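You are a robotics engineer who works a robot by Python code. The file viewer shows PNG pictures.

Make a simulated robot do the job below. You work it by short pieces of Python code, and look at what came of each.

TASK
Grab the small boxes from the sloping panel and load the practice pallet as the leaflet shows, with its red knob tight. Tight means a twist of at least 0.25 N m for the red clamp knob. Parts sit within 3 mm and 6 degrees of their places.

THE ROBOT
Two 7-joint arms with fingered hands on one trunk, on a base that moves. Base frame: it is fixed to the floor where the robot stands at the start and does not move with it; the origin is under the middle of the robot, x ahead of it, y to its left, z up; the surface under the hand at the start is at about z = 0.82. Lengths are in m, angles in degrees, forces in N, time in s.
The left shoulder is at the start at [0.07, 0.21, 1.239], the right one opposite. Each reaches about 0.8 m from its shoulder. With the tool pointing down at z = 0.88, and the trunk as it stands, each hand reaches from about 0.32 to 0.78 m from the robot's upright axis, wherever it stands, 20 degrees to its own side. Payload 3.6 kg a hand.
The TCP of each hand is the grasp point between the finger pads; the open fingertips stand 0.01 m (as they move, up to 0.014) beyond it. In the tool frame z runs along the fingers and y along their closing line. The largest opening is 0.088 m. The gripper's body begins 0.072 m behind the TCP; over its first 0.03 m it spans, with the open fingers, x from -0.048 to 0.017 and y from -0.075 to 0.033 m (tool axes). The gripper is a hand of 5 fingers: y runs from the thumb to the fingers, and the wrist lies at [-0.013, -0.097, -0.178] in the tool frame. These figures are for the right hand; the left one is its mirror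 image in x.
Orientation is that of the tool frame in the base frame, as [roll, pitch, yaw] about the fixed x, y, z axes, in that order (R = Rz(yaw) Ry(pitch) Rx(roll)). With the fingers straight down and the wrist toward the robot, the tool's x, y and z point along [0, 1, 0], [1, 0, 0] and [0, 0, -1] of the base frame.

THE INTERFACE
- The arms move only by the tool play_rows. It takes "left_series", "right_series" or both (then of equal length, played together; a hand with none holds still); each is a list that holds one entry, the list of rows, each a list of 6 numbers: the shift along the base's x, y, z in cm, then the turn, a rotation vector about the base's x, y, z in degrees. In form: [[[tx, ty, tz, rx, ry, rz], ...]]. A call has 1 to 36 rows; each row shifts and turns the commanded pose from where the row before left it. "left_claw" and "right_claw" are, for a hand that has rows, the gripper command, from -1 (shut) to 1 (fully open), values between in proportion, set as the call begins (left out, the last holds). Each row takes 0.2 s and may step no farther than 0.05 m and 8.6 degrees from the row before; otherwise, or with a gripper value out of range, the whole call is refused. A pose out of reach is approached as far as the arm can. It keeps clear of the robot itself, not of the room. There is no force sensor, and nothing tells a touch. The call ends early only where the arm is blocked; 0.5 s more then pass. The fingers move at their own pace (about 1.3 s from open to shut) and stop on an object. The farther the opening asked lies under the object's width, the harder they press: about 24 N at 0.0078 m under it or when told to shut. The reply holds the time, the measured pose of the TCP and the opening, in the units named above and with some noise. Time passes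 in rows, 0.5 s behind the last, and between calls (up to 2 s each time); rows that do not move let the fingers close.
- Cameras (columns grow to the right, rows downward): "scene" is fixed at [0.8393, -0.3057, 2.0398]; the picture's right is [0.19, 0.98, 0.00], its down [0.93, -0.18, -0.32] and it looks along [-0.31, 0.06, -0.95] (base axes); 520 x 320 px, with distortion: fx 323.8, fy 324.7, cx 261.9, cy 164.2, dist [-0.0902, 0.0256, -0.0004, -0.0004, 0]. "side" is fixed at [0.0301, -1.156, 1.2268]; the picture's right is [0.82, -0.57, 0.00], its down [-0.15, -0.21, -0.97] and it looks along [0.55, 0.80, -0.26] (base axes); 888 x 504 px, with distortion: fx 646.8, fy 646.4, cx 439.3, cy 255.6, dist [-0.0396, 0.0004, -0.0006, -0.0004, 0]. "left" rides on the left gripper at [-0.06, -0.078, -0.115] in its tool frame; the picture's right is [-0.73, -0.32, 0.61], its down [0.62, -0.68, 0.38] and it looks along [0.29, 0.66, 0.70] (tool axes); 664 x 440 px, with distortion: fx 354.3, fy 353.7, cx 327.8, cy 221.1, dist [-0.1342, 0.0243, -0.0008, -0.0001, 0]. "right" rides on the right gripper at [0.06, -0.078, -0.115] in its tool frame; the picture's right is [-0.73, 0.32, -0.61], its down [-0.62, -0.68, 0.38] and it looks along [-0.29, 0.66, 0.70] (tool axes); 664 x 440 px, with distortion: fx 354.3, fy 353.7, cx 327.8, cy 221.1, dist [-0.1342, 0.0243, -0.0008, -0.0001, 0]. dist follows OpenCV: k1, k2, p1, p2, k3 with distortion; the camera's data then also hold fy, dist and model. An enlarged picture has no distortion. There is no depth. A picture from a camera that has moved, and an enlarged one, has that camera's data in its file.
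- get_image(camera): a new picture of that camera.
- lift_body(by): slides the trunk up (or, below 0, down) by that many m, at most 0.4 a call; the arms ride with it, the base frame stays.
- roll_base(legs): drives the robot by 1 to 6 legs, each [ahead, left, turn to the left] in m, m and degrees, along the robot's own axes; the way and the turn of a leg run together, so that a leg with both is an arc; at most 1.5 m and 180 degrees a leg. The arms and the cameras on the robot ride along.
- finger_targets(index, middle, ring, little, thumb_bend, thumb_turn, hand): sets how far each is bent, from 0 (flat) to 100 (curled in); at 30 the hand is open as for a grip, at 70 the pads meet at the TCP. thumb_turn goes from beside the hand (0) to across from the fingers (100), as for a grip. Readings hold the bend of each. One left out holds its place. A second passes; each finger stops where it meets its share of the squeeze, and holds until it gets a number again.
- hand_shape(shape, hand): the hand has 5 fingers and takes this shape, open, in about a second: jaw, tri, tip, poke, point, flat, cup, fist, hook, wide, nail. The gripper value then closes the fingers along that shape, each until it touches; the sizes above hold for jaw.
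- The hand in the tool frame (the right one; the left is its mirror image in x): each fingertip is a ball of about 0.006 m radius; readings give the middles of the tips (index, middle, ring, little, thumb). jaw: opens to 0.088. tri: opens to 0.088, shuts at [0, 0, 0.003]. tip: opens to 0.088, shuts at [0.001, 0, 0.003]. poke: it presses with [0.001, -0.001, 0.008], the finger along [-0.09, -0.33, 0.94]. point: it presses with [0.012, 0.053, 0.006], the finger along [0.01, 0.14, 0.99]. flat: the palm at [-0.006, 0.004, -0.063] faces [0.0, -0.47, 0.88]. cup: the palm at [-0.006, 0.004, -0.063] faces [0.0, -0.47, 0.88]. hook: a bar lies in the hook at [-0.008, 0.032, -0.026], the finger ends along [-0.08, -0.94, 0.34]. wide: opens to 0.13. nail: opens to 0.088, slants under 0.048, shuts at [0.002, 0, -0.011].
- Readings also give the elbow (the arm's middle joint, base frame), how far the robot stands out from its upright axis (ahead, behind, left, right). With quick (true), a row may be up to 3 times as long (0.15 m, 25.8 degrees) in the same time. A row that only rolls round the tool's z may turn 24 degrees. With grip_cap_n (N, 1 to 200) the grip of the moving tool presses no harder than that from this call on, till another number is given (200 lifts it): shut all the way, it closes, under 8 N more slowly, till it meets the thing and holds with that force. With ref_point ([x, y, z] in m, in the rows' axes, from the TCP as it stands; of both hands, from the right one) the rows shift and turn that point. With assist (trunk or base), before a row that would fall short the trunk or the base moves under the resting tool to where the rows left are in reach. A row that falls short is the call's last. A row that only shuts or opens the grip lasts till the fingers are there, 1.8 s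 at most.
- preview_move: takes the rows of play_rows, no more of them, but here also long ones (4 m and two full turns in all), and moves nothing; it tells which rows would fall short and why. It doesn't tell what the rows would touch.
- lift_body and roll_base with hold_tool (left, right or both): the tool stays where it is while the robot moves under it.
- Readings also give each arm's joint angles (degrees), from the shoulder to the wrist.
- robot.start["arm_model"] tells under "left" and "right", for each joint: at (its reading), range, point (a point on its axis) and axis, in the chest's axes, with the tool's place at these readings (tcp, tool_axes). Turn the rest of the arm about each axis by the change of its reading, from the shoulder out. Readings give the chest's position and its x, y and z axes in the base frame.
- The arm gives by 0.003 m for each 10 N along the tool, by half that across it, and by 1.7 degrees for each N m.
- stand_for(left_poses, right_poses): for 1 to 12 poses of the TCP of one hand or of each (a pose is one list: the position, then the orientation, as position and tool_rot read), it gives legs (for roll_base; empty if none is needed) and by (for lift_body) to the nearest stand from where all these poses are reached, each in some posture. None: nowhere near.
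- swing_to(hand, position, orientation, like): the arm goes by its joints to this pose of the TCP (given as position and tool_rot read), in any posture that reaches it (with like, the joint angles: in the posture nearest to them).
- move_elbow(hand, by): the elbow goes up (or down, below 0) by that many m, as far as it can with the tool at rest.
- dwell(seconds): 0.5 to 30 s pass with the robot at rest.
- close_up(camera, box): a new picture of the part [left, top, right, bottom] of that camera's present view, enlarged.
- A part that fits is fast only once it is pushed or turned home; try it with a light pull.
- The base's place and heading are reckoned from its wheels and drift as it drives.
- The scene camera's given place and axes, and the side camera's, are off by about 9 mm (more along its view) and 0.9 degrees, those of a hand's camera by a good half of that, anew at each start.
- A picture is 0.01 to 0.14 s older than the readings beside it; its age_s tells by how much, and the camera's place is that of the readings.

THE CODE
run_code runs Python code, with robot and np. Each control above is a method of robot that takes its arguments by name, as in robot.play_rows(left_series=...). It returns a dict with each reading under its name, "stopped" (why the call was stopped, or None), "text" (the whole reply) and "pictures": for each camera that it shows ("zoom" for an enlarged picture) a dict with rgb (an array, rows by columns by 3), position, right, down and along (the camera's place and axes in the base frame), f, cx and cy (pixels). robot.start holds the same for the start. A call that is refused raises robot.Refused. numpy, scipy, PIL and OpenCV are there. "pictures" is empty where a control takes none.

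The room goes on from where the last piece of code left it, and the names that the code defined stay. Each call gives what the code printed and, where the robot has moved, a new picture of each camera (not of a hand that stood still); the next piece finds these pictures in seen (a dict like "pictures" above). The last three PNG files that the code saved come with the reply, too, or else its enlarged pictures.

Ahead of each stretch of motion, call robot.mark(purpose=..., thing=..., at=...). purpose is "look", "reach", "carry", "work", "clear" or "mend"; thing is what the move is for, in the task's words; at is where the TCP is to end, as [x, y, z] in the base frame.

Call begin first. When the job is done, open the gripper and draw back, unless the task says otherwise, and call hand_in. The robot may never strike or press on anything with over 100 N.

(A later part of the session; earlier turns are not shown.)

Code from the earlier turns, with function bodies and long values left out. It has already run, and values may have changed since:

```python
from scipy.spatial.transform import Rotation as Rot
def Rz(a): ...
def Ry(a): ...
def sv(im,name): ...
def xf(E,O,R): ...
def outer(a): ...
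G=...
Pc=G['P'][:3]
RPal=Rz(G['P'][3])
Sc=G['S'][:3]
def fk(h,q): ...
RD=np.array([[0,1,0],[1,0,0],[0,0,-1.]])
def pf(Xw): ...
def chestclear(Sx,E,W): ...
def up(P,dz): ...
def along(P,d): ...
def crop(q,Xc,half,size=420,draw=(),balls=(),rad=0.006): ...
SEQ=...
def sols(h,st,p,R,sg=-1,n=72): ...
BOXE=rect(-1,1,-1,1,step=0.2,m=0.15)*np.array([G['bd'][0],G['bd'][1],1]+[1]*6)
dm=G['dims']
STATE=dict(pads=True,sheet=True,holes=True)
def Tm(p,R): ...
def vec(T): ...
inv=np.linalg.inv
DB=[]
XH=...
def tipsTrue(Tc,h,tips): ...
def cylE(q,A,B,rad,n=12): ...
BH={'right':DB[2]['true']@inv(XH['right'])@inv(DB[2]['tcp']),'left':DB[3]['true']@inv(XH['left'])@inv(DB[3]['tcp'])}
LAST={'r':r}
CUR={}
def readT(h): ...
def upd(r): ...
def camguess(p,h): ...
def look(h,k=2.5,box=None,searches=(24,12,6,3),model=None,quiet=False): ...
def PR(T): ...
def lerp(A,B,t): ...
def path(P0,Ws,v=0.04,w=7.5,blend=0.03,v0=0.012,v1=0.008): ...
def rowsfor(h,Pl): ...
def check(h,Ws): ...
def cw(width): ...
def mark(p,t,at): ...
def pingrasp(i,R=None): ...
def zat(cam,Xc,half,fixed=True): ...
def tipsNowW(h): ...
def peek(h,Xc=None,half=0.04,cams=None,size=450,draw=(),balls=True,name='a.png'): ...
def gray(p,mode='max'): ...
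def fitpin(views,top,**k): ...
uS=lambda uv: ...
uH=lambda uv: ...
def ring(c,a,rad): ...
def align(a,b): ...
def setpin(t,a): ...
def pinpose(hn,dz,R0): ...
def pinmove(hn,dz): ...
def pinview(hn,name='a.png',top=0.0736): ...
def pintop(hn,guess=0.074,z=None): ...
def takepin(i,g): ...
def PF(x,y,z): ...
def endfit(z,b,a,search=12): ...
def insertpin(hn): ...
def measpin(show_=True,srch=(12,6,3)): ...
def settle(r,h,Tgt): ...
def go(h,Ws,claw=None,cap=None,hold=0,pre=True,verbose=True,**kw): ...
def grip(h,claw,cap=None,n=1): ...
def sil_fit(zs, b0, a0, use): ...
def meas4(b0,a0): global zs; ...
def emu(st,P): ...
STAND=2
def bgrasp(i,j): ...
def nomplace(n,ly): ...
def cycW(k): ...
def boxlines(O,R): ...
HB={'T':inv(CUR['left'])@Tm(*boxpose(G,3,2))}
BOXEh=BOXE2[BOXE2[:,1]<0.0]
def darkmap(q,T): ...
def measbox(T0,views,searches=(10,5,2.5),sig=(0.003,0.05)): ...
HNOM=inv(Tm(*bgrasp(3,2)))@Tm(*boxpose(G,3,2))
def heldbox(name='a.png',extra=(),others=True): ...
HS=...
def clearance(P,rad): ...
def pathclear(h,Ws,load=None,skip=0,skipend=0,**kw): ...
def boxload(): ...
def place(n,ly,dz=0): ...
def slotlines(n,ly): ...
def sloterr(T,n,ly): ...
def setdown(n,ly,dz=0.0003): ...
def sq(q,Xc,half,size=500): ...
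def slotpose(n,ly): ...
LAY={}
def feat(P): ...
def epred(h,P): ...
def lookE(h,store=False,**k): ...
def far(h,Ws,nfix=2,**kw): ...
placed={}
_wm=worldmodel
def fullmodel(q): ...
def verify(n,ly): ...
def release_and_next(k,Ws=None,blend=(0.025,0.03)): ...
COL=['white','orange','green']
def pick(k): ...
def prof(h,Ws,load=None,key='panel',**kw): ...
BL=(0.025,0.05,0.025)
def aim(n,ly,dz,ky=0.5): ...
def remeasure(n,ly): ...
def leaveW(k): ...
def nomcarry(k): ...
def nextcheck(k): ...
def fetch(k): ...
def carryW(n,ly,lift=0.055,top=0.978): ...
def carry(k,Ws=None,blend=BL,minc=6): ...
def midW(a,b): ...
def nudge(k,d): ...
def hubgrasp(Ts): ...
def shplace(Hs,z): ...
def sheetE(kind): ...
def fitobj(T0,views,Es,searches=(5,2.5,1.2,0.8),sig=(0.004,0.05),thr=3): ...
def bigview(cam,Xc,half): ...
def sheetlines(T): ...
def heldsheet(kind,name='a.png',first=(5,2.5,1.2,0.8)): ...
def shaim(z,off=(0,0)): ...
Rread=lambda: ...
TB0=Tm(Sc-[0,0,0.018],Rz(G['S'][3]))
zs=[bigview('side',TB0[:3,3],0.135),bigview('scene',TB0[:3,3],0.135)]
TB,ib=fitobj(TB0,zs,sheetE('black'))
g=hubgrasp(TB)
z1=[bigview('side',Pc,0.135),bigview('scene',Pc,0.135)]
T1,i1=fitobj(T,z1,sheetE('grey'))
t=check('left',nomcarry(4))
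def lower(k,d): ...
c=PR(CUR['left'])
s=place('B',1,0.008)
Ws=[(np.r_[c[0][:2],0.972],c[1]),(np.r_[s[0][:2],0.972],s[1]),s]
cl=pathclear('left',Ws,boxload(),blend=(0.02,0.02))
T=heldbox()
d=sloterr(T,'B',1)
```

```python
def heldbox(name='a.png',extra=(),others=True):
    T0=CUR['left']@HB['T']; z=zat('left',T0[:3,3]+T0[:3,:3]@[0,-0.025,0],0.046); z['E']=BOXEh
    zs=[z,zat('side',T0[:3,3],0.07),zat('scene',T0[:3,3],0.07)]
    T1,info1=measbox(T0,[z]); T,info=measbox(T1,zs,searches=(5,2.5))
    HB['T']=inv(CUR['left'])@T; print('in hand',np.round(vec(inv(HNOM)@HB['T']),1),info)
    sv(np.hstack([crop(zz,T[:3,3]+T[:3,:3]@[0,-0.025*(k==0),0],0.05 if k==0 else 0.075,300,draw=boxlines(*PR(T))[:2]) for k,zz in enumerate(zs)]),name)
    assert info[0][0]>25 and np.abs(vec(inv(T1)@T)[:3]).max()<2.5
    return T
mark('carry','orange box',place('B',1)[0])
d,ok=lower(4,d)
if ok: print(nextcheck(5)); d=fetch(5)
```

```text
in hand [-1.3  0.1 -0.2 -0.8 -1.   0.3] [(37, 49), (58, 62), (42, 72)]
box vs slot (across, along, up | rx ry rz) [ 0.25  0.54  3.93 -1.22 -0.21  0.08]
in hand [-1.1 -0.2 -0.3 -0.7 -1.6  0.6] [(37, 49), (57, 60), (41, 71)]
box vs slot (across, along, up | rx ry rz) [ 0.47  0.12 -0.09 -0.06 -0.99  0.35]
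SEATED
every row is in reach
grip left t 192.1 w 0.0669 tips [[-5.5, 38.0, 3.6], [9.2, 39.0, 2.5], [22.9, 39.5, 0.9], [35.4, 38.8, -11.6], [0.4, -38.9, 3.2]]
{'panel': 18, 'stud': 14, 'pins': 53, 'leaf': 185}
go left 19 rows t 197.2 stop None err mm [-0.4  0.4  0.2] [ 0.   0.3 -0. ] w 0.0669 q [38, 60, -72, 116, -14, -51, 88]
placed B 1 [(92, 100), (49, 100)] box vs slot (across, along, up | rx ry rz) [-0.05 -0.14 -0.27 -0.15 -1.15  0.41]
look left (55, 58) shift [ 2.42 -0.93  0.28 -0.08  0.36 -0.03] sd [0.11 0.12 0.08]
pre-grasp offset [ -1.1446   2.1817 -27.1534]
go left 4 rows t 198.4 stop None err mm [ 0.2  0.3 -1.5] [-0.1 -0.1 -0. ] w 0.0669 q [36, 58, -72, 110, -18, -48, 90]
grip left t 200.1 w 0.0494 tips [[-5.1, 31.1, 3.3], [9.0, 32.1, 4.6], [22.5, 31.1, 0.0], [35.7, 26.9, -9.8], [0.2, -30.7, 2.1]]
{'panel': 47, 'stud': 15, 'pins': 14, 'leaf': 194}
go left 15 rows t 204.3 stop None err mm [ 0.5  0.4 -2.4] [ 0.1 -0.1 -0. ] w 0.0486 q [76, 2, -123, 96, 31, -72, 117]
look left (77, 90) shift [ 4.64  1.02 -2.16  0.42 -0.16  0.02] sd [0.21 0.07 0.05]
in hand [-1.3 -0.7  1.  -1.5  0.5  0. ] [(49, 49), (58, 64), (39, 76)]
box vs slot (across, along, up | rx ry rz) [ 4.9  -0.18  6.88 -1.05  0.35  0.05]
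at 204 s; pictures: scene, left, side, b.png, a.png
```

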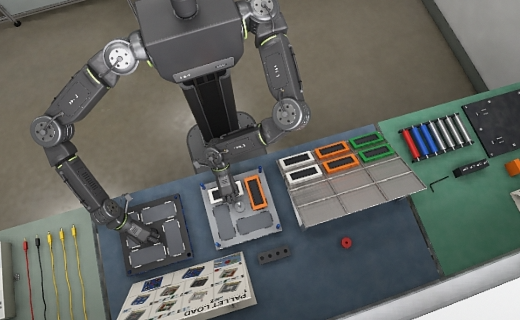

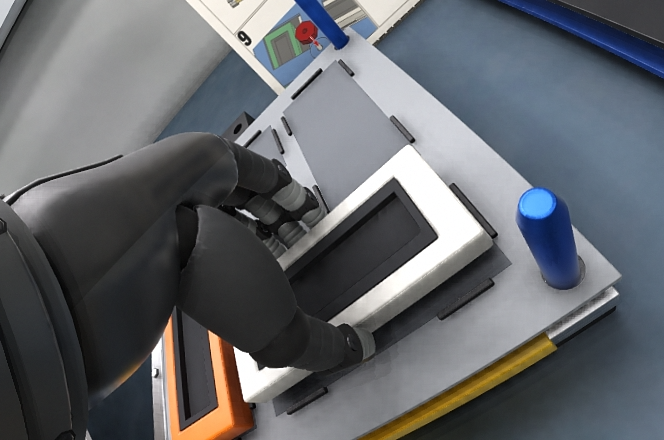

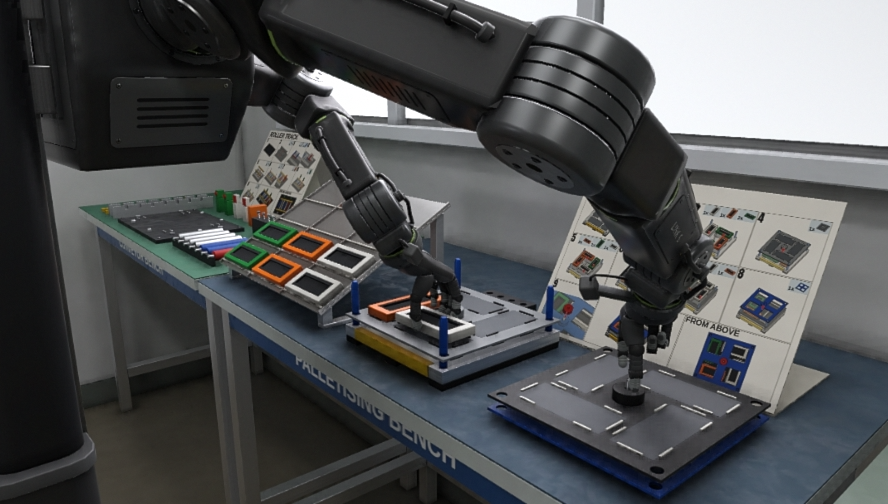

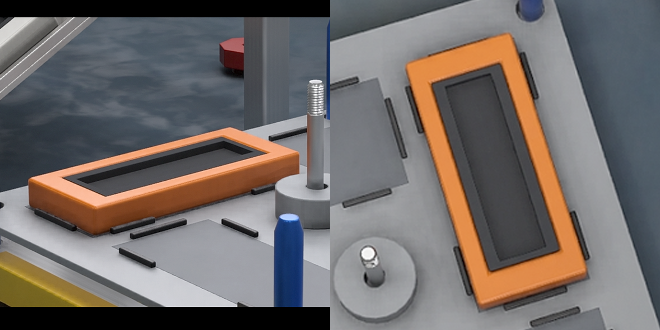

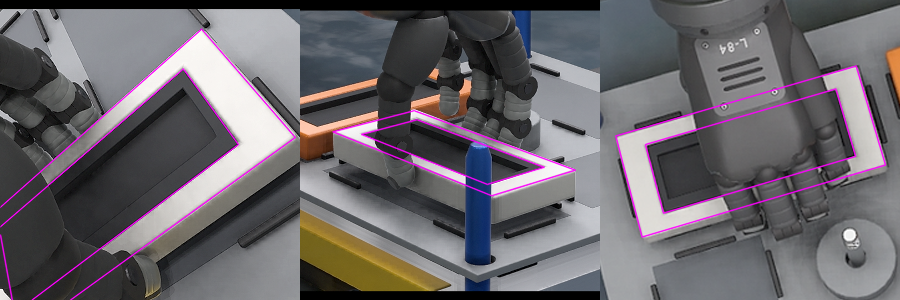

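```python
def epred2(h,P):
    D=[d_ for d_ in DB if d_['h']==h and d_['st']==STAND]; Tt=[d_['true']@inv(XH[h]) for d_ in D]
    F=np.array([feat(PR(t)) for t in Tt]); Y=np.array([t[:3,3]-d_['tcp'][:3,3] for t,d_ in zip(Tt,D)]); k=lambda A,B:np.exp(-0.5*((A[:,None]-B[None])**2).sum(2)/1.3**2)
    return Y.mean(0)+(k(feat(P)[None],F)@np.linalg.solve(k(F,F)+0.25*np.eye(len(F)),Y-Y.mean(0)))[0]
def far(h,Ws,nfix=2,**kw):
    Rb=BH[h][:3,:3]; yaw=np.degrees(np.arctan2(Rb[1,0],Rb[0,0])); dW=Ws[-1][0]-CUR[h][:3,3]
    sh=epred2(h,Ws[-1])-epred2(h,PR(CUR[h]))+(Rz(-yaw)@dW-dW); W2=[(P[0]-sh*(i>=len(Ws)-nfix),P[1]) for i,P in enumerate(Ws)]
    r=go(h,W2,**kw); CUR[h][:3,3]+=sh; return r
d,ok=lower(5,d)
if ok: print(nextcheck(6)); d=fetch(6)
```

```text
in hand [-1.5 -0.8  0.9 -0.5  0.8  0.2] [(48, 48), (45, 53), (42, 71)]
box vs slot (across, along, up | rx ry rz) [-0.17 -1.51  4.32  0.88  0.46  0.24]
in hand [-1.4 -0.7  1.  -1.1  0.9 -0.3] [(49, 49), (46, 55), (45, 74)]
box vs slot (across, along, up | rx ry rz) [-0.88  0.94  0.01 -0.34  0.78 -0.32]
SEATED
left hand would fall short: row 3, 4, 5, 6 (row 3: joint 3, 7 at its end (1 is at the shoulder); short by 0.014 m and 1.0 degrees; another posture of the arm reaches the last pose; with assist the robot looks for a place from which the rows are in reach)
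Traceback (most recent call last):
  File "code98", line 11, in <module>
    if ok: print(nextcheck(6)); d=fetch(6)
                                  ~~~~~^^^
  File "code77", line 3, in fetch
    t=nextcheck(k); assert 'every row' in t,t
                           ^^^^^^^^^^^^^^^^
AssertionError: left hand would fall short: row 3, 4, 5, 6 (row 3: joint 3, 7 at its end (1 is at the shoulder); short by 0.014 m and 1.0 degrees; another posture of the arm reaches the last pose; with assist the robot looks for a place from which the rows are in reach)
at 207 s; pictures: scene, left, side, a.png
```

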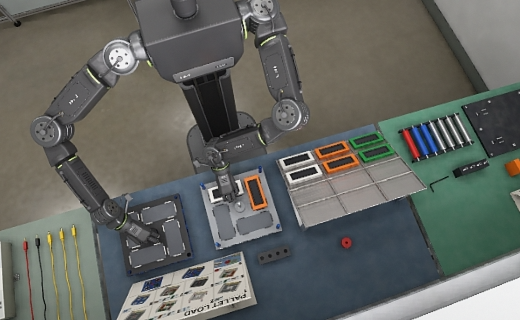

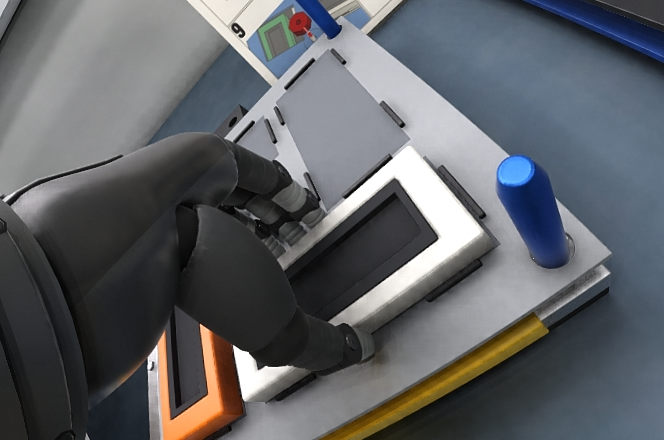

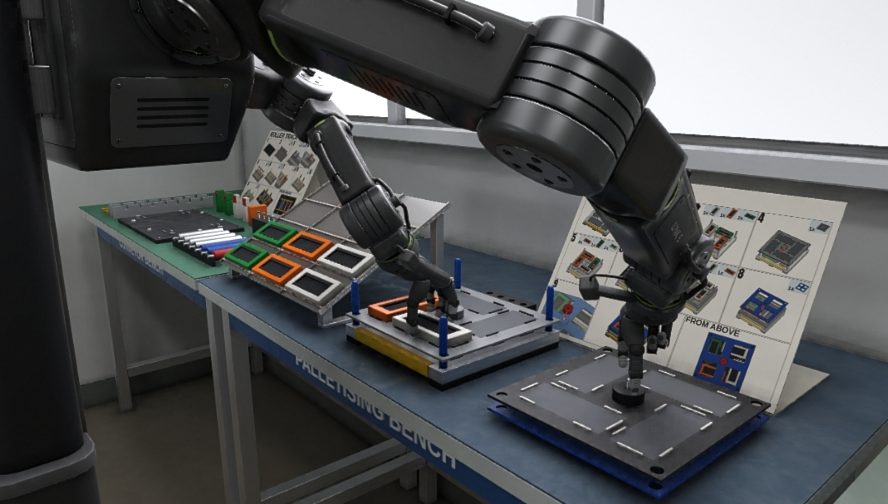

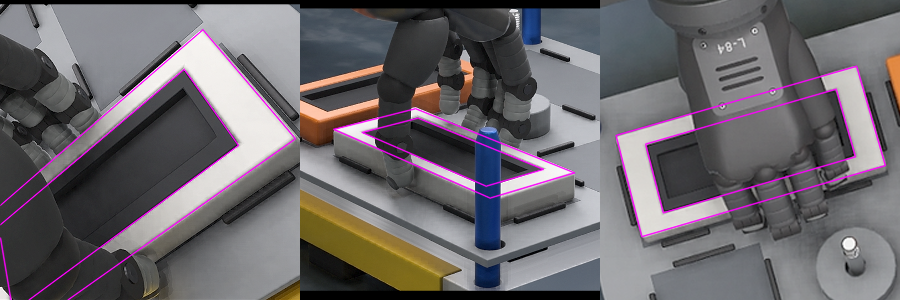

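```python
def seqcheck(ks,mod=None):
    Ws=[]; c=PR(CUR['left'])
    for n_,k in enumerate(ks):
        g=bgrasp(*SEQ[k][0]); b=(np.r_[c[0][:2],0.965],c[1]); a=along(g,0.07); m=midW(a,b)
        if mod and n_==0: m=mod(m)
        W=[b,m,a,along(g,0.028)]+nomcarry(k)[:-1]; Ws+=W; c=W[-1]
    return check('left',Ws+[up(c,0.09)])[:140]
print('7,6',seqcheck([7,6]))
for dx,dz,yw in((0.05,0,0),(0.1,0.03,0),(-0.04,0,0),(0,0.05,0),(0,0,-25),(0,0,25)):
    print(dx,dz,yw,seqcheck([6,7],lambda m:(m[0]+[dx,0,dz],Rz(yw)@m[1])))
sv(np.zeros((8,8,3),np.uint8),'a.png')
```

```text
7,6 left hand would fall short: row 12, 13, 14, 15 (row 12: joint 3, 7 at its end (1 is at the shoulder); short by 0.014 m and 1.0 degrees; anot
0.05 0 0 left hand would fall short: row 3, 4, 5, 6 (row 3: joint 3, 7 at its end (1 is at the shoulder); short by 0.014 m and 1.0 degrees; another p
0.1 0.03 0 left hand would fall short: row 3, 4, 5, 6 (row 3: joint 3, 7 at its end (1 is at the shoulder); short by 0.014 m and 1.0 degrees; another p
-0.04 0 0 left hand would fall short: row 3, 4, 5, 6 (row 3: joint 3, 7 at its end (1 is at the shoulder); short by 0.014 m and 1.0 degrees; another p
0 0.05 0 left hand would fall short: row 3, 4, 5, 6 (row 3: joint 3, 7 at its end (1 is at the shoulder); short by 0.014 m and 1.0 degrees; another p
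0 0 -25 left hand would fall short: row 3, 4, 5, 6 (row 3: joint 3, 7 at its end (1 is at the shoulder); short by 0.023 m and 2.0 degrees; another p
0 0 25 left hand would fall short: row 3, 4, 5, 6 (row 3: joint 3, 7 at its end (1 is at the shoulder); short by 0.013 m and 1.0 degrees; another p
at 207 s; pictures: scene, side, a.png
```

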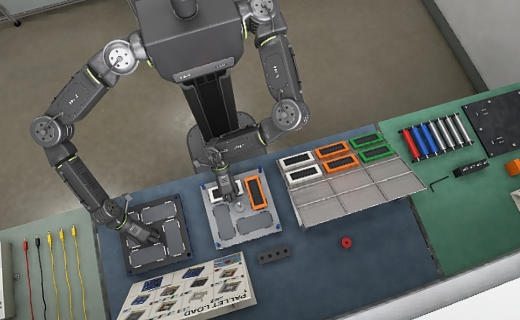

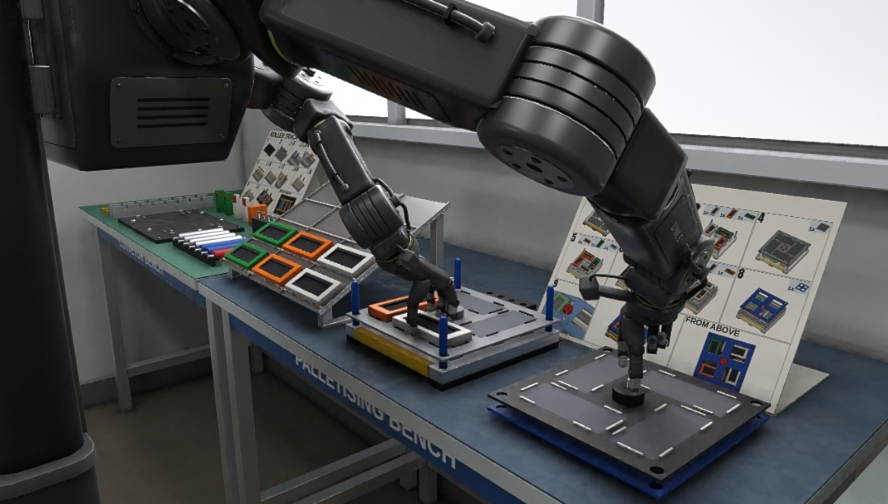

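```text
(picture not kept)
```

```python
def standnow():
    r=LAST['r']; b=r['robot x, y, heading']; return (b[0],b[1],b[2],1.318 if 'ZT' not in globals() else ZT)
def toread(h,P):
    e=epred2(h,P); Rb=BH[h][:3,:3]; yaw=np.degrees(np.arctan2(Rb[1,0],Rb[0,0])); return P[0]-e,Rz(-yaw)@P[1]
def fkw(h,q):
    st=standnow(); p,R,Ps,_=fk(h,q); Rb=Rz(st[2]); o=np.array([st[0],st[1],st[3]]); return Rb@(p+[0.004,0,0])+o,Rb@R,(Ps+[0.004,0,0])@Rb.T+o
def swingclear(h,q0,q1):
    Hs=HS*([1,1,1,1] if h=='left' else [-1,1,1,1]); res={}; zs_=[]; cc=9
    for t in np.linspace(0,1,25):
        q=np.array(q0)*(1-t)+np.array(q1)*t; p,R,Ps=fkw(h,q); zs_.append(np.round(pf(p)*1000).astype(int).tolist())
        W=np.vstack([Hs[:,:3]@R.T+p]+[Ps[3]+(Ps[5]-Ps[3])*u for u in(0,.33,.66)]); rad=np.r_[Hs[:,3],.07,.06,.055]
        for k_,v_ in clearance(W,rad).items(): res[k_]=min(res.get(k_,9),v_)
        Pc_=fk(h,q)[2]; cc=min(cc,chestclear(Pc_[1],Pc_[3],Pc_[5]))
    return {k_:int(v_*1000) for k_,v_ in res.items()},round(cc,3),zs_[::6]
c=PR(CUR['left']); b=(np.r_[c[0][:2],0.985],c[1]); g=bgrasp(1,2); a=along(g,0.075)
qn=np.array(LAST['r']['left_joint angles']); qb=min(sols('left',standnow(),*toread('left',b)),key=lambda s:np.abs(s[1]-qn).sum())[1]; print(qb)
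cand=sols('left',standnow(),*toread('left',a),sg=-1,n=36)+sols('left',standnow(),*toread('left',a),sg=1,n=36)
for s in sorted(cand,key=lambda s:s[1][2]):
    if s[0]>25 and abs(s[1][4])<120: print(int(s[0]),np.round(s[1]).astype(int).tolist(),int(np.abs(s[1]-qb).max()),*swingclear('left',qb,s[1]))
sv(np.zeros((8,8,3),np.uint8),'a.png')
```

```text
[  91.091     3.2603 -121.1705  108.4257   43.6767  -75.3874  119.0404]
50 [6, 95, -55, 94, 87, 25, 4] 114 {'panel': -12, 'stud': 39, 'pins': -7, 'leaf': 227} 0.126 [[-72, -30, 131], [-104, -12, 80], [-80, 100, 47], [-70, 322, 37], [-81, 556, 136]]
35 [-31, 100, -26, 94, 93, 32, 4] 121 {'panel': -12, 'stud': 48, 'pins': -16, 'leaf': 238} 0.126 [[-72, -30, 131], [-129, -33, 76], [-107, 116, 26], [-119, 380, 19], [-81, 556, 136]]
30 [-36, 59, 23, 94, 105, -16, -46] 164 {'panel': -8, 'stud': 29, 'pins': 37, 'leaf': 220} 0.126 [[-72, -30, 131], [-135, -104, 149], [-60, 0, 144], [-33, 267, 84], [-81, 556, 136]]
30 [-36, 59, 23, 94, -75, 16, 134] 144 {'panel': 8, 'stud': 48, 'pins': 64, 'leaf': 161} 0.126 [[-72, -30, 131], [-13, -125, 213], [91, 78, 208], [39, 350, 143], [-81, 556, 136]]
35 [-31, 52, 26, 94, 95, -23, -42] 161 {'panel': -7, 'stud': 44, 'pins': 46, 'leaf': 211} 0.126 [[-72, -30, 131], [-125, -112, 161], [-44, -12, 163], [-12, 253, 99], [-81, 556, 136]]
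33 [-31, 52, 26, 94, -85, 23, 138] 147 {'panel': 31, 'stud': 48, 'pins': 64, 'leaf': 171} 0.126 [[-72, -30, 131], [-12, -143, 240], [101, 53, 262], [60, 323, 181], [-81, 556, 136]]
40 [-26, 46, 29, 94, 88, -31, -42] 160 {'panel': -6, 'stud': 48, 'pins': 54, 'leaf': 207} 0.125 [[-72, -30, 131], [-118, -119, 174], [-30, -23, 186], [7, 241, 119], [-81, 556, 136]]
33 [-26, 46, 29, 94, -92, 31, 138] 150 {'panel': 41, 'stud': 48, 'pins': 65, 'leaf': 185} 0.125 [[-72, -30, 131], [-13, -160, 267], [105, 31, 313], [77, 300, 218], [-81, 556, 136]]
42 [-21, 40, 33, 94, 82, -38, -43] 161 {'panel': 3, 'stud': 48, 'pins': 62, 'leaf': 203} 0.121 [[-72, -30, 131], [-111, -125, 188], [-18, -32, 211], [26, 231, 142], [-81, 556, 136]]
34 [-21, 40, 33, 94, -98, 38, 137] 154 {'panel': 47, 'stud': 48, 'pins': 65, 'leaf': 206} 0.121 [[-72, -30, 131], [-17, -175, 294], [105, 13, 364], [90, 282, 257], [-81, 556, 136]]
35 [-15, 34, 37, 94, 77, -46, -45] 163 {'panel': 16, 'stud': 48, 'pins': 68, 'leaf': 201} 0.118 [[-72, -30, 131], [-105, -131, 202], [-6, -39, 238], [43, 226, 166], [-81, 556, 136]]
35 [-15, 34, 37, 94, -103, 46, 135] 158 {'panel': 53, 'stud': 48, 'pins': 67, 'leaf': 238} 0.118 [[-72, -30, 131], [-21, -189, 320], [100, -1, 414], [100, 268, 295], [-81, 556, 136]]
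28 [-10, 28, 41, 94, 72, -53, -47] 166 {'panel': 28, 'stud': 48, 'pins': 73, 'leaf': 203} 0.114 [[-72, -30, 131], [-99, -137, 217], [6, -44, 266], [59, 224, 193], [-81, 556, 136]]
28 [-10, 28, 41, 94, -108, 53, 133] 162 {'panel': 57, 'stud': 48, 'pins': 68, 'leaf': 238} 0.114 [[-72, -30, 131], [-26, -201, 347], [93, -11, 463], [107, 260, 334], [-81, 556, 136]]
at 207 s; pictures: a.png
```

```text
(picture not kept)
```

```python
def leaveW2(k,yw,tilt,t=0.6,dz=0.0):
    c=PR(CUR['left']); g=bgrasp(*SEQ[k][0]); b=(np.r_[c[0][:2],0.965],c[1]); a=along(g,0.07); m=lerp(b,a,t); m[0][2]=max(m[0][2],1.02)+dz
    return [b,(m[0],Rz(yw)@RPal@Ry(-tilt)@RD),a,along(g,0.028)]
for yw,tilt,t in[(y_,ti,t_) for t_ in(0.6,0.85) for y_ in(-20,-35,-50) for ti in(15,28,40)]:
    W=leaveW2(6,yw,tilt,t); s=check('left',W+nomcarry(6))
    if 'every' in s: print(yw,tilt,t,pathclear('left',W,blend=(0.025,0.08,0.03)))
sv(np.zeros((8,8,3),np.uint8),'a.png')
```

```text
-50 28 0.6 {'panel': 17, 'stud': 16, 'pins': 42, 'leaf': 196}
-50 28 0.85 {'panel': 17, 'stud': 16, 'pins': 38, 'leaf': 196}
at 207 s; pictures: scene, side, a.png
```

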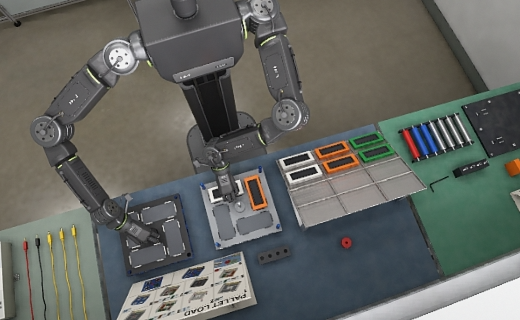

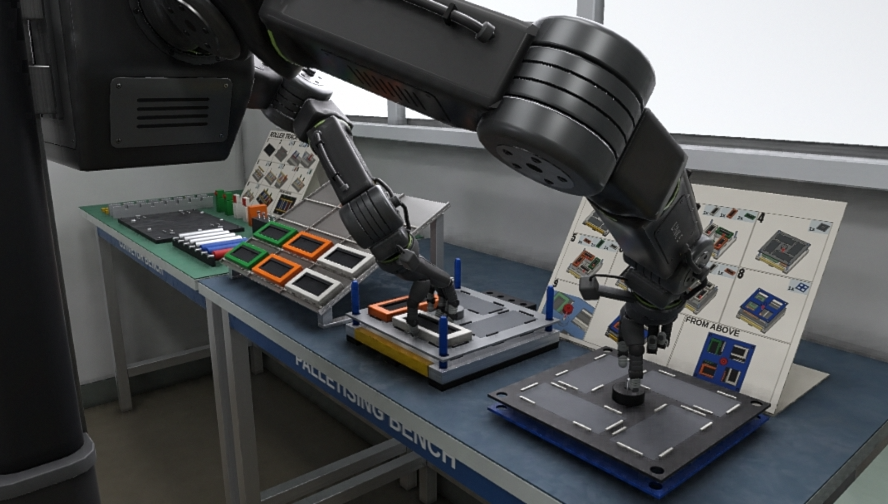

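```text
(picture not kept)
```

```python
def finecheck(W,k,blend):
    Pl=path(PR(CUR['left']),W,blend=blend,v=0.045)
    if len(Pl)>30: return 'too long %d'%len(Pl)
    return check('left',Pl+nomcarry(k))
def fetch2(k,W,blend):
    release_and_next(k,Ws=W,blend=blend)
    import shutil; shutil.copy('a.png','b.png')
    t=check('left',nomcarry(k)); assert 'every row' in t,t
    pick(k); return carry(k,blend=BL)
sel=None
for yw,t in((-45,0.7),(-50,0.6),(-50,0.7),(-55,0.7),(-60,0.7),(-65,0.7)):
    W=leaveW2(6,yw,28,t); s=finecheck(W,6,(0.025,0.05,0.03)); print(yw,t,s[:60])
    if 'every' in s: sel=W; break
if sel: d=fetch2(6,sel,(0.025,0.05,0.03))
```

```text
-45 0.7 every row is in reach
grip left t 207.9 w 0.0656 tips [[-5.6, 38.9, 2.6], [9.3, 39.5, 3.0], [22.9, 39.5, -0.3], [37.2, 36.5, -10.4], [-0.1, -39.7, 2.1]]
{'panel': 17, 'stud': 16, 'pins': 40, 'leaf': 196}
go left 21 rows t 213.4 stop None err mm [ 1.1 -1.   1. ] [-0.1 -0.3 -0.5] w 0.0657 q [53, 85, -102, 85, 84, 25, 5]
placed A 1 [(89, 89), (50, 100)] box vs slot (across, along, up | rx ry rz) [-0.58  1.4  -0.29 -0.28  0.58 -0.22]
look left (42, 67) shift [ 2.29 -1.1  -0.11  0.02  0.7  -0.51] sd [0.2  0.21 0.15]
pre-grasp offset [ -1.3008   1.8721 -26.8758]
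go left 4 rows t 214.6 stop None err mm [-0.9  1.6 -0.6] [-0.1  0.1  0.1] w 0.0657 q [51, 80, -103, 79, 84, 28, 7]
grip left t 216.1 w 0.0497 tips [[-5.5, 31.3, 5.1], [9.6, 32.7, 2.8], [22.8, 32.4, -0.4], [35.8, 27.6, -11.1], [-0.2, -30.7, 2.6]]
{'panel': 3, 'stud': 26, 'pins': 13, 'leaf': 79}
Traceback (most recent call last):
  File "code102", line 15, in <module>
    if sel: d=fetch2(6,sel,(0.025,0.05,0.03))
              ~~~~~~^^^^^^^^^^^^^^^^^^^^^^^^^
  File "code102", line 10, in fetch2
    pick(k); return carry(k,blend=BL)
                    ~~~~~^^^^^^^^^^^^
  File "code79", line 6, in carry
    cl=pathclear('left',Ws,boxload(),skip=4,blend=blend); print(cl); assert min(cl.values())>=minc
                                                                            ^^^^^^^^^^^^^^^^^^^^^^
AssertionError
at 216 s; pictures: scene, left, side, a.png, b.png
```

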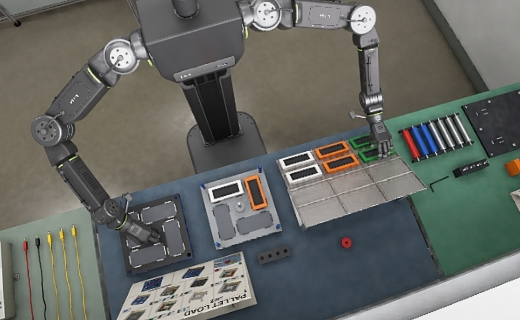

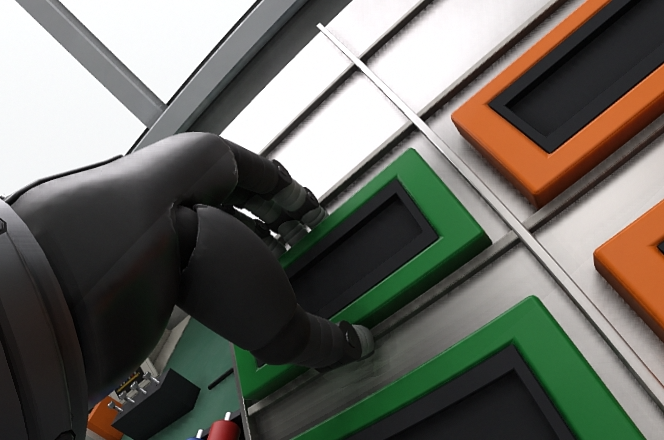

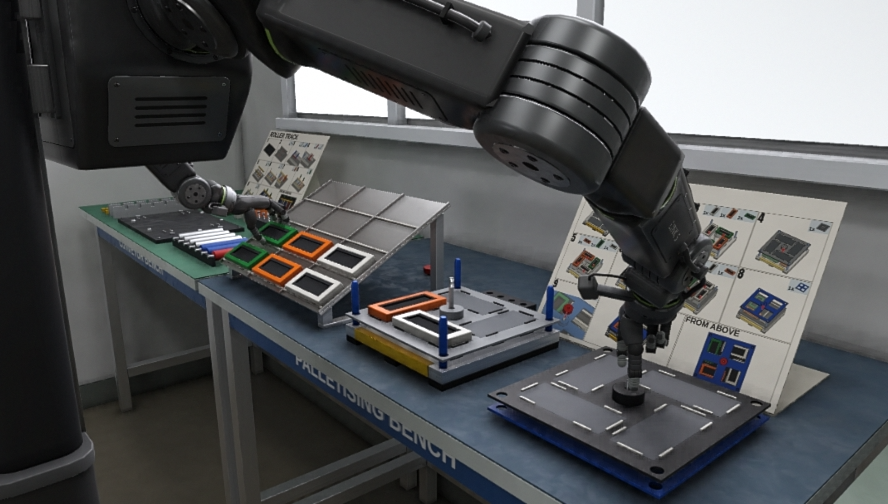

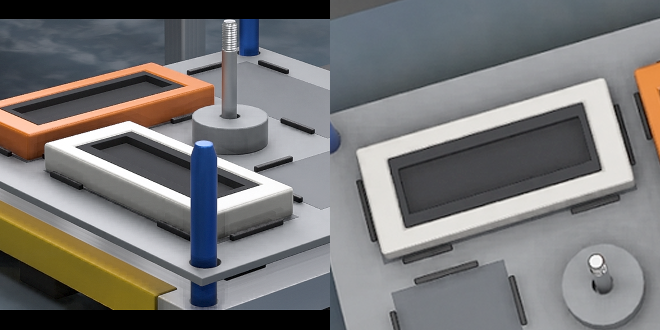

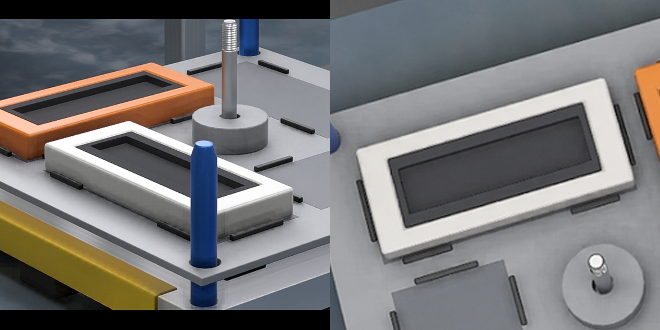

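```python
def carryW(n,ly,lift=0.055,top=0.978):
    c=PR(CUR['left']); s=place(n,ly,0.008); a=along(c,lift); b=(np.r_[s[0][:2],top],s[1]); m0=midW(a,b)
    for dz,dx in((0,0),(0.015,-0.005),(0.03,-0.01),(0.045,-0.015),(0.06,-0.02)):
        W=[a,(m0[0]+[dx,0,dz],m0[1]),b,s]
        if pathclear('left',W,boxload(),skip=4,blend=BL)['panel']>=16: break
    return W
d=carry(6)
```

```text
{'panel': 17, 'stud': 26, 'pins': 13, 'leaf': 79}
go left 22 rows t 221.1 stop None err mm [ 0.  -1.1 -5. ] [-0.6  1.3  0.3] w 0.0501 q [70, -2, -109, 42, 129, -42, -70]
look left (45, 65) shift [ 0.97 -0.79 -0.   -0.11  0.65  0.11] sd [0.37 0.21 0.3 ]
in hand [-1.  -0.7  0.1  0.3 -0.6  0.7] [(39, 49), (70, 72), (15, 65)]
box vs slot (across, along, up | rx ry rz) [ 1.41  0.23  8.05 -0.35 -0.69  0.81]
at 221 s; pictures: scene, left, side, a.png
```

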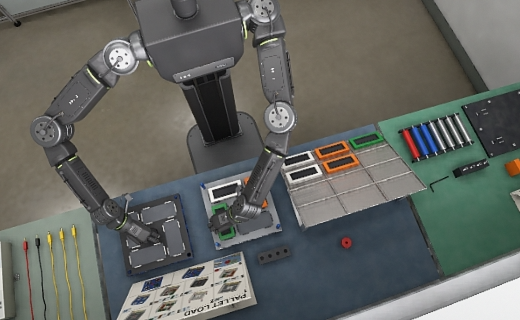

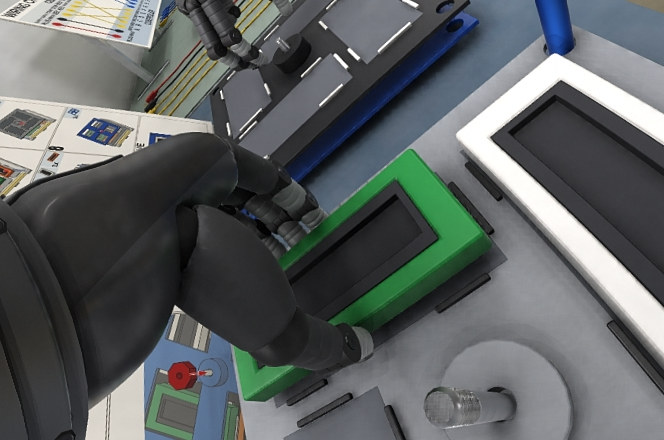

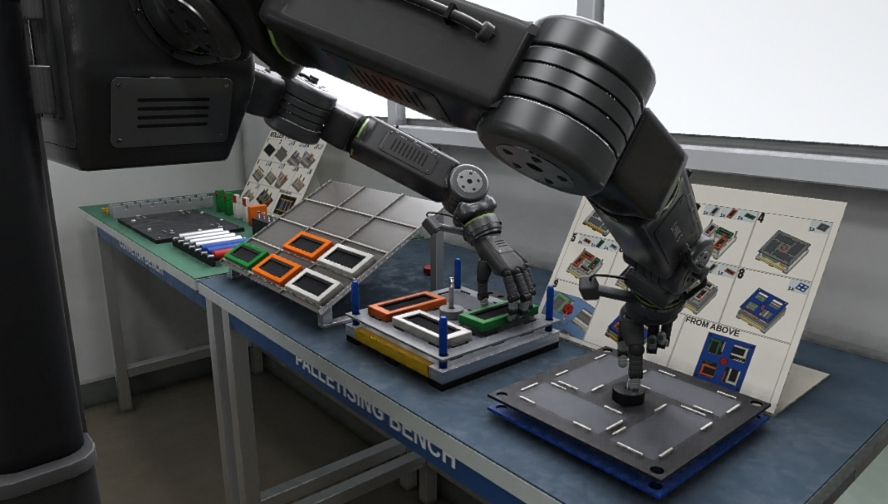

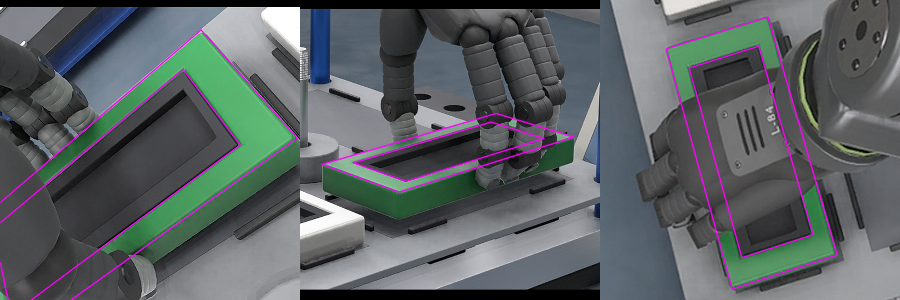

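```python
def resheet(ly,kind,Tg):
    z1=[bigview('side',Pc,0.135),bigview('scene',Pc,0.135)]
    Es=sheetE(kind)+[(outer(dm[5]),0,'max')]
    T1,i1=fitobj(Tg,z1,Es,searches=(2,1.2,0.8),sig=(0.001,0.003)); print('sheet',vec(inv(Tm(Pc,RPal))@T1),i1)
    T1=Tm(np.r_[T1[:2,3],Tg[2,3]],Rz(np.degrees(np.arctan2(T1[1,0],T1[0,0])))); LAY[ly]=PR(T1)
    STATE['extra']=[(xf(E,*PR(T1)),sg,mode) for E,sg,mode in sheetE(kind)[:1]]+[(xf(outer(dm[5]),*PR(T1)),0,'max')]; return T1
def flat(T): return Tm(T[:3,3],Rz(np.degrees(np.arctan2(T[1,0],T[0,0]))))
T1=resheet(1,'grey',T1)
def fullmodel(q): return _wm()+[(xf(BOXE,*PR(flat(T))),1,'max') for T in placed.values()]
d=remeasure('D',1)
d,ok=lower(6,d)
def autofetch(k):
    bl=(0.025,0.05,0.03)
    for W in [leaveW(k)]+[leaveW2(k,yw,28,t) for yw,t in((-25,0.7),(-35,0.7),(-45,0.7),(-55,0.7),(-65,0.7))]:
        s=finecheck(W,k,bl)
        if 'every' in s and min(pathclear('left',W,blend=bl).values())>=8: return fetch2(k,W,bl)
        print(s[:100])
if ok: d=autofetch(7)
```

```text
sheet [ 0.1025 -0.554  18.7908  0.0146 -0.0166  0.0649] [(126, 156), (77, 144)]
in hand [-1.5 -0.7  0.6 -0.2  0.8  0.6] [(46, 49), (55, 65), (33, 65)]
box vs slot (across, along, up | rx ry rz) [ 1.01  0.13  7.79 -0.94 -0.21  0.83]
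in hand [-0.5 -0.6 -1.2 -0.6  0.9  0.8] [(43, 49), (56, 68), (30, 63)]
box vs slot (across, along, up | rx ry rz) [-1.24 -0.79  3.8   0.35 -0.81  0.43]
in hand [-0.8 -0.9  0.  -1.1  1.4  1. ] [(47, 49), (57, 71), (33, 64)]
box vs slot (across, along, up | rx ry rz) [-0.64 -0.62 -0.3  -0.68 -0.02  0.13]
SEATED
grip left t 225.1 w 0.0665 tips [[-5.8, 38.4, 3.9], [9.7, 38.0, 4.4], [22.7, 38.8, -0.2], [36.1, 39.8, -11.7], [-0.1, -39.3, 3.0]]
{'panel': 17, 'stud': 23, 'pins': 28, 'leaf': 110}
go left 19 rows t 230.2 stop None err mm [-0.3  0.6 -6.1] [-0.7  0.5 -0.2] w 0.067 q [18, 82, -64, 111, -43, -32, 122]
placed D 1 [(100, 100), (99, 100)] box vs slot (across, along, up | rx ry rz) [-0.55 -0.2  -0.1  -0.1  -0.36 -0.06]
look left (53, 78) shift [ 0.44 -0.13  4.94  0.45  1.23  0.09] sd [0.14 0.08 0.11]
pre-grasp offset [  0.4862  -0.428  -26.9135]
go left 4 rows t 231.7 stop None err mm [-0.6 -1.9  0.8] [ 0.  -0.  -0.1] w 0.067 q [17, 76, -63, 105, -49, -32, 125]
grip left t 233.4 w 0.0504 tips [[-4.6, 31.2, 4.4], [9.2, 31.6, 3.3], [22.9, 30.9, 0.5], [35.3, 27.6, -9.4], [0.0, -31.9, 3.2]]
{'panel': 20, 'stud': 24, 'pins': 14, 'leaf': 81}
go left 17 rows t 237.4 stop None err mm [-0.7 -1.6 -1.5] [ 0.1 -0.1  0.1] w 0.0502 q [48, 13, -73, 75, 14, -65, 65]
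look left (49, 66) shift [ 0.5  -0.75 -0.41 -0.32 -0.69  0.04] sd [0.23 0.13 0.19]
in hand [-1.7  1.4 -1.   0.3  1.8  0.9] [(39, 49), (48, 69), (60, 66)]
box vs slot (across, along, up | rx ry rz) [ 0.26  0.66  6.59 -0.07  1.15  0.92]
at 237 s; pictures: scene, left, side, b.png, a.png
```

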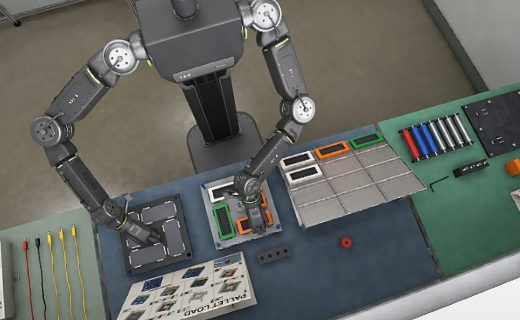

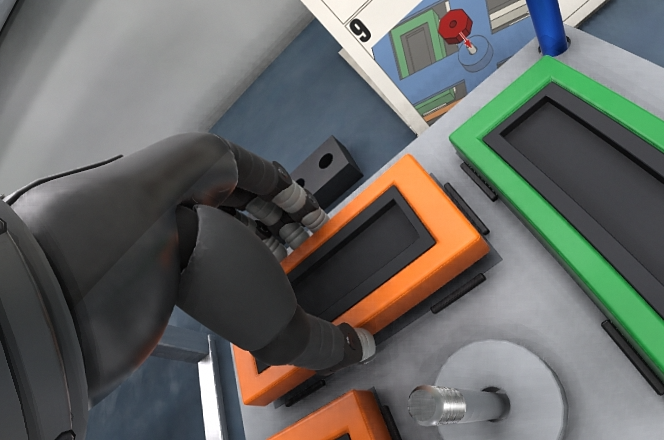

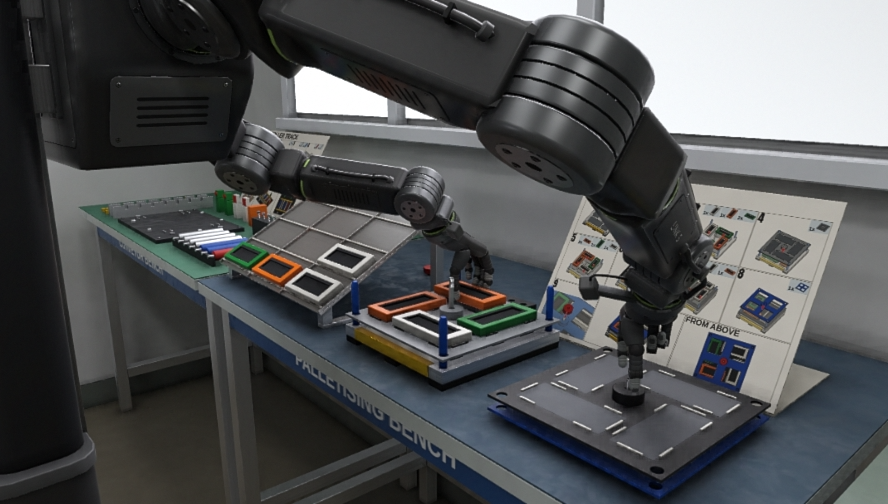

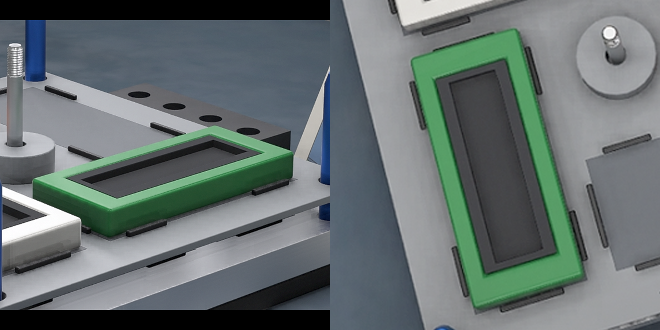

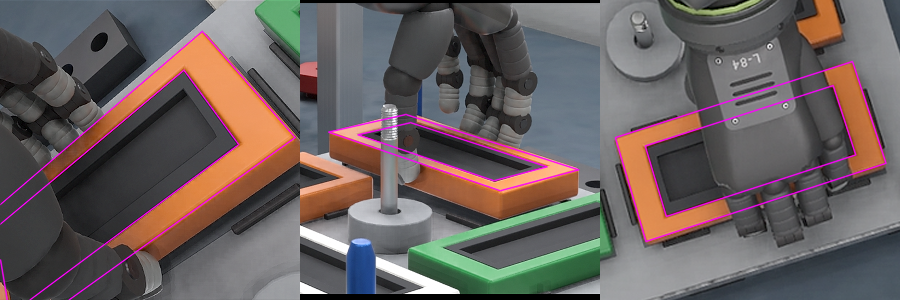

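```python
def settle(r,h,Tgt):
    LAST['r']=r; Rb=BH[h][:3,:3]; yaw=np.degrees(np.arctan2(Rb[1,0],Rb[0,0])); Tr=readT(h)
    e=Tr[:3,3]+epred2(h,PR(Tgt))-Tgt[:3,3]; Rr=Rz(yaw)@Tr[:3,:3]
    CUR[h]=Tgt if np.linalg.norm(e)<0.01 else Tm(Tgt[:3,3]+e,Rr)
    return e,Rot.from_matrix(Rr@Tgt[:3,:3].T).as_rotvec(degrees=True)
SEQ[8:]=[((0,1),'A',2),((1,0),'B',2),((0,2),'D',2),((0,0),'C',2)]
d,ok=lower(7,d)
if ok:
    LAY[2]=(PF(0,0,0.0378),RPal); bl=(0.025,0.05,0.03)
    for W in [leaveW(8)]+[leaveW2(8,yw,28,t) for yw,t in((-25,0.7),(-35,0.7),(-45,0.7))]:
        s=finecheck(W,8,bl); print(s[:150])
        if 'every' in s: release_and_next(8,Ws=W,blend=bl); break
    T1=resheet(1,'grey',T1)
    for n in 'ABCD': verify(n,1)
    z1=[bigview('side',Pc,0.135),bigview('scene',Pc,0.135)]
    sv(np.hstack([crop(z1[0],T1[:3,3],0.18,560)[80:480],crop(z1[1],T1[:3,3],0.17,400)]),'a.png')
```

```text
in hand [-1.7  1.7 -0.5 -0.4  0.9  0.4] [(37, 49), (66, 77), (58, 67)]
box vs slot (across, along, up | rx ry rz) [ 0.83 -0.33  4.11 -0.89 -0.36 -0.68]
in hand [-1.5  1.6 -0.5 -0.9  1.6  0.7] [(37, 49), (65, 78), (58, 66)]
box vs slot (across, along, up | rx ry rz) [ 0.04 -0.62 -0.05 -0.44  0.15  0.25]
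SEATED
every row is in reach
grip left t 241.9 w 0.067 tips [[-4.9, 38.6, 3.9], [8.3, 39.3, 2.2], [23.7, 39.4, 0.5], [35.9, 39.7, -11.2], [0.7, -40.1, 2.7]]
{'panel': 0, 'stud': 23, 'pins': 31, 'leaf': 94}
Traceback (most recent call last):
  File "code105", line 13, in <module>
    if 'every' in s: release_and_next(8,Ws=W,blend=bl); break
                     ~~~~~~~~~~~~~~~~^^^^^^^^^^^^^^^^^
  File "code71", line 39, in release_and_next
    cl=pathclear('left',Ws,blend=blend); print(cl); assert min(cl.values())>=5
                                                           ^^^^^^^^^^^^^^^^^^^
AssertionError
at 242 s; pictures: scene, left, side, a.png
```

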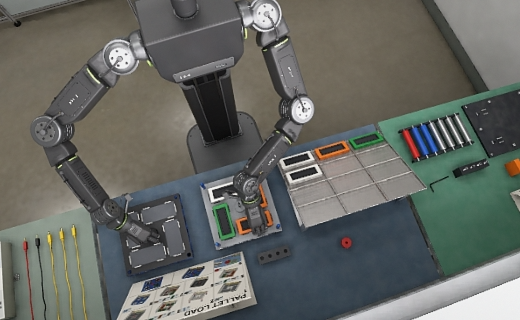

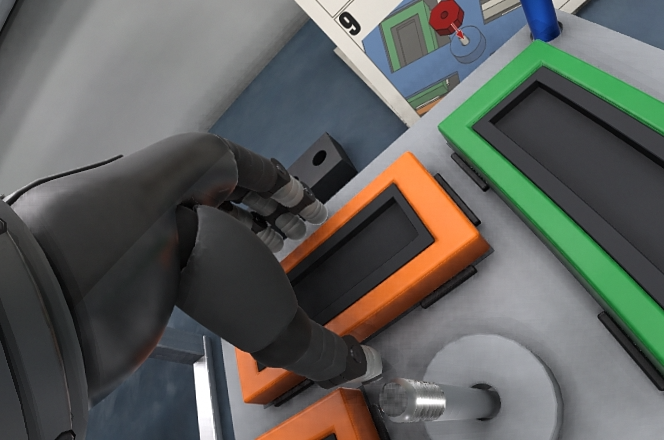

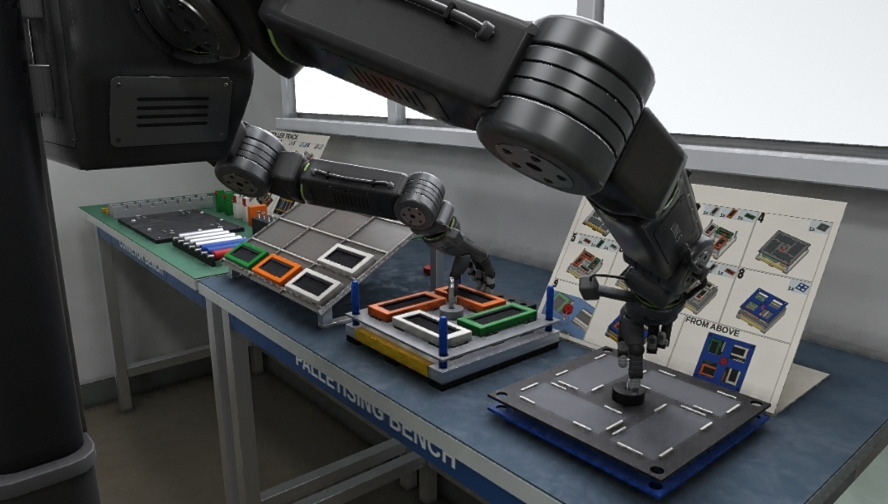

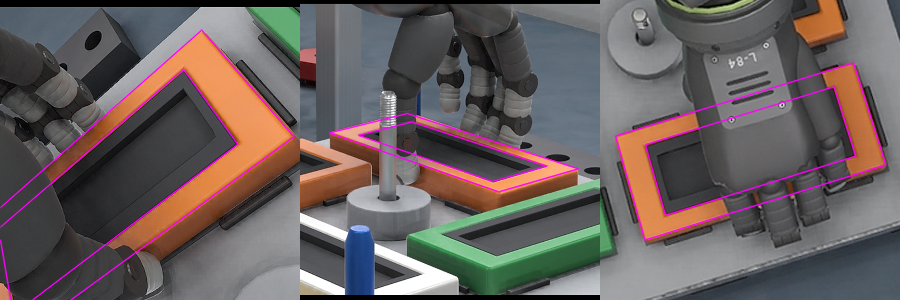

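```python
bl=(0.025,0.05,0.03)
def leaveW(k):
    c=PR(CUR['left']); g=bgrasp(*SEQ[k][0]); b=(np.r_[c[0][:2],0.968],c[1]); a=along(g,0.07); m0=midW(a,b)
    for dz,dx in((0,0),(0.015,-0.005),(0.03,-0.01),(0.045,-0.015),(0.06,-0.02)):
        W=[b,(m0[0]+[dx,0,dz],m0[1]),a,along(g,0.028)]
        if pathclear('left',W,blend=bl)['panel']>=15: break
    return W
W=leaveW(8); s=finecheck(W,8,bl); cl=pathclear('left',W,blend=bl); print(s[:150],cl); assert 'every' in s and min(cl.values())>8
g=bgrasp(0,1); mark('reach','orange box',g[0])
far('left',W,blend=bl,v=0.045)
T1=resheet(1,'grey',T1)
for n in 'ABCD': verify(n,1)
z1=[bigview('side',Pc,0.135),bigview('scene',Pc,0.135)]
sv(np.hstack([crop(z1[0],T1[:3,3],0.18,560)[80:480],crop(z1[1],T1[:3,3],0.17,400)]),'a.png')
```

```text
every row is in reach {'panel': 18, 'stud': 23, 'pins': 31, 'leaf': 94}
go left 16 rows t 245.8 stop None err mm [5.2 3.2 2.9] [ 0.2 -0.   0.5] w 0.067 q [9, 84, -70, 112, -61, -42, 138]
sheet [ 0.1226 -0.5214 18.7662  0.0099 -0.0188  0.0432] [(102, 135), (83, 159)]
placed A 1 [(89, 89), (50, 100)] box vs slot (across, along, up | rx ry rz) [-0.16  1.1  -0.3  -0.28  0.6  -0.07]
placed B 1 [(92, 100), (50, 100)] box vs slot (across, along, up | rx ry rz) [-0.03 -0.2  -0.27 -0.14 -1.13  0.38]
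placed C 1 [(85, 96), (50, 100)] box vs slot (across, along, up | rx ry rz) [-0.15 -0.59 -0.15 -0.19  0.89 -0.03]
placed D 1 [(100, 100), (98, 100)] box vs slot (across, along, up | rx ry rz) [-0.52 -0.19 -0.1  -0.11 -0.37 -0.04]
at 246 s; pictures: scene, left, side, a.png
```

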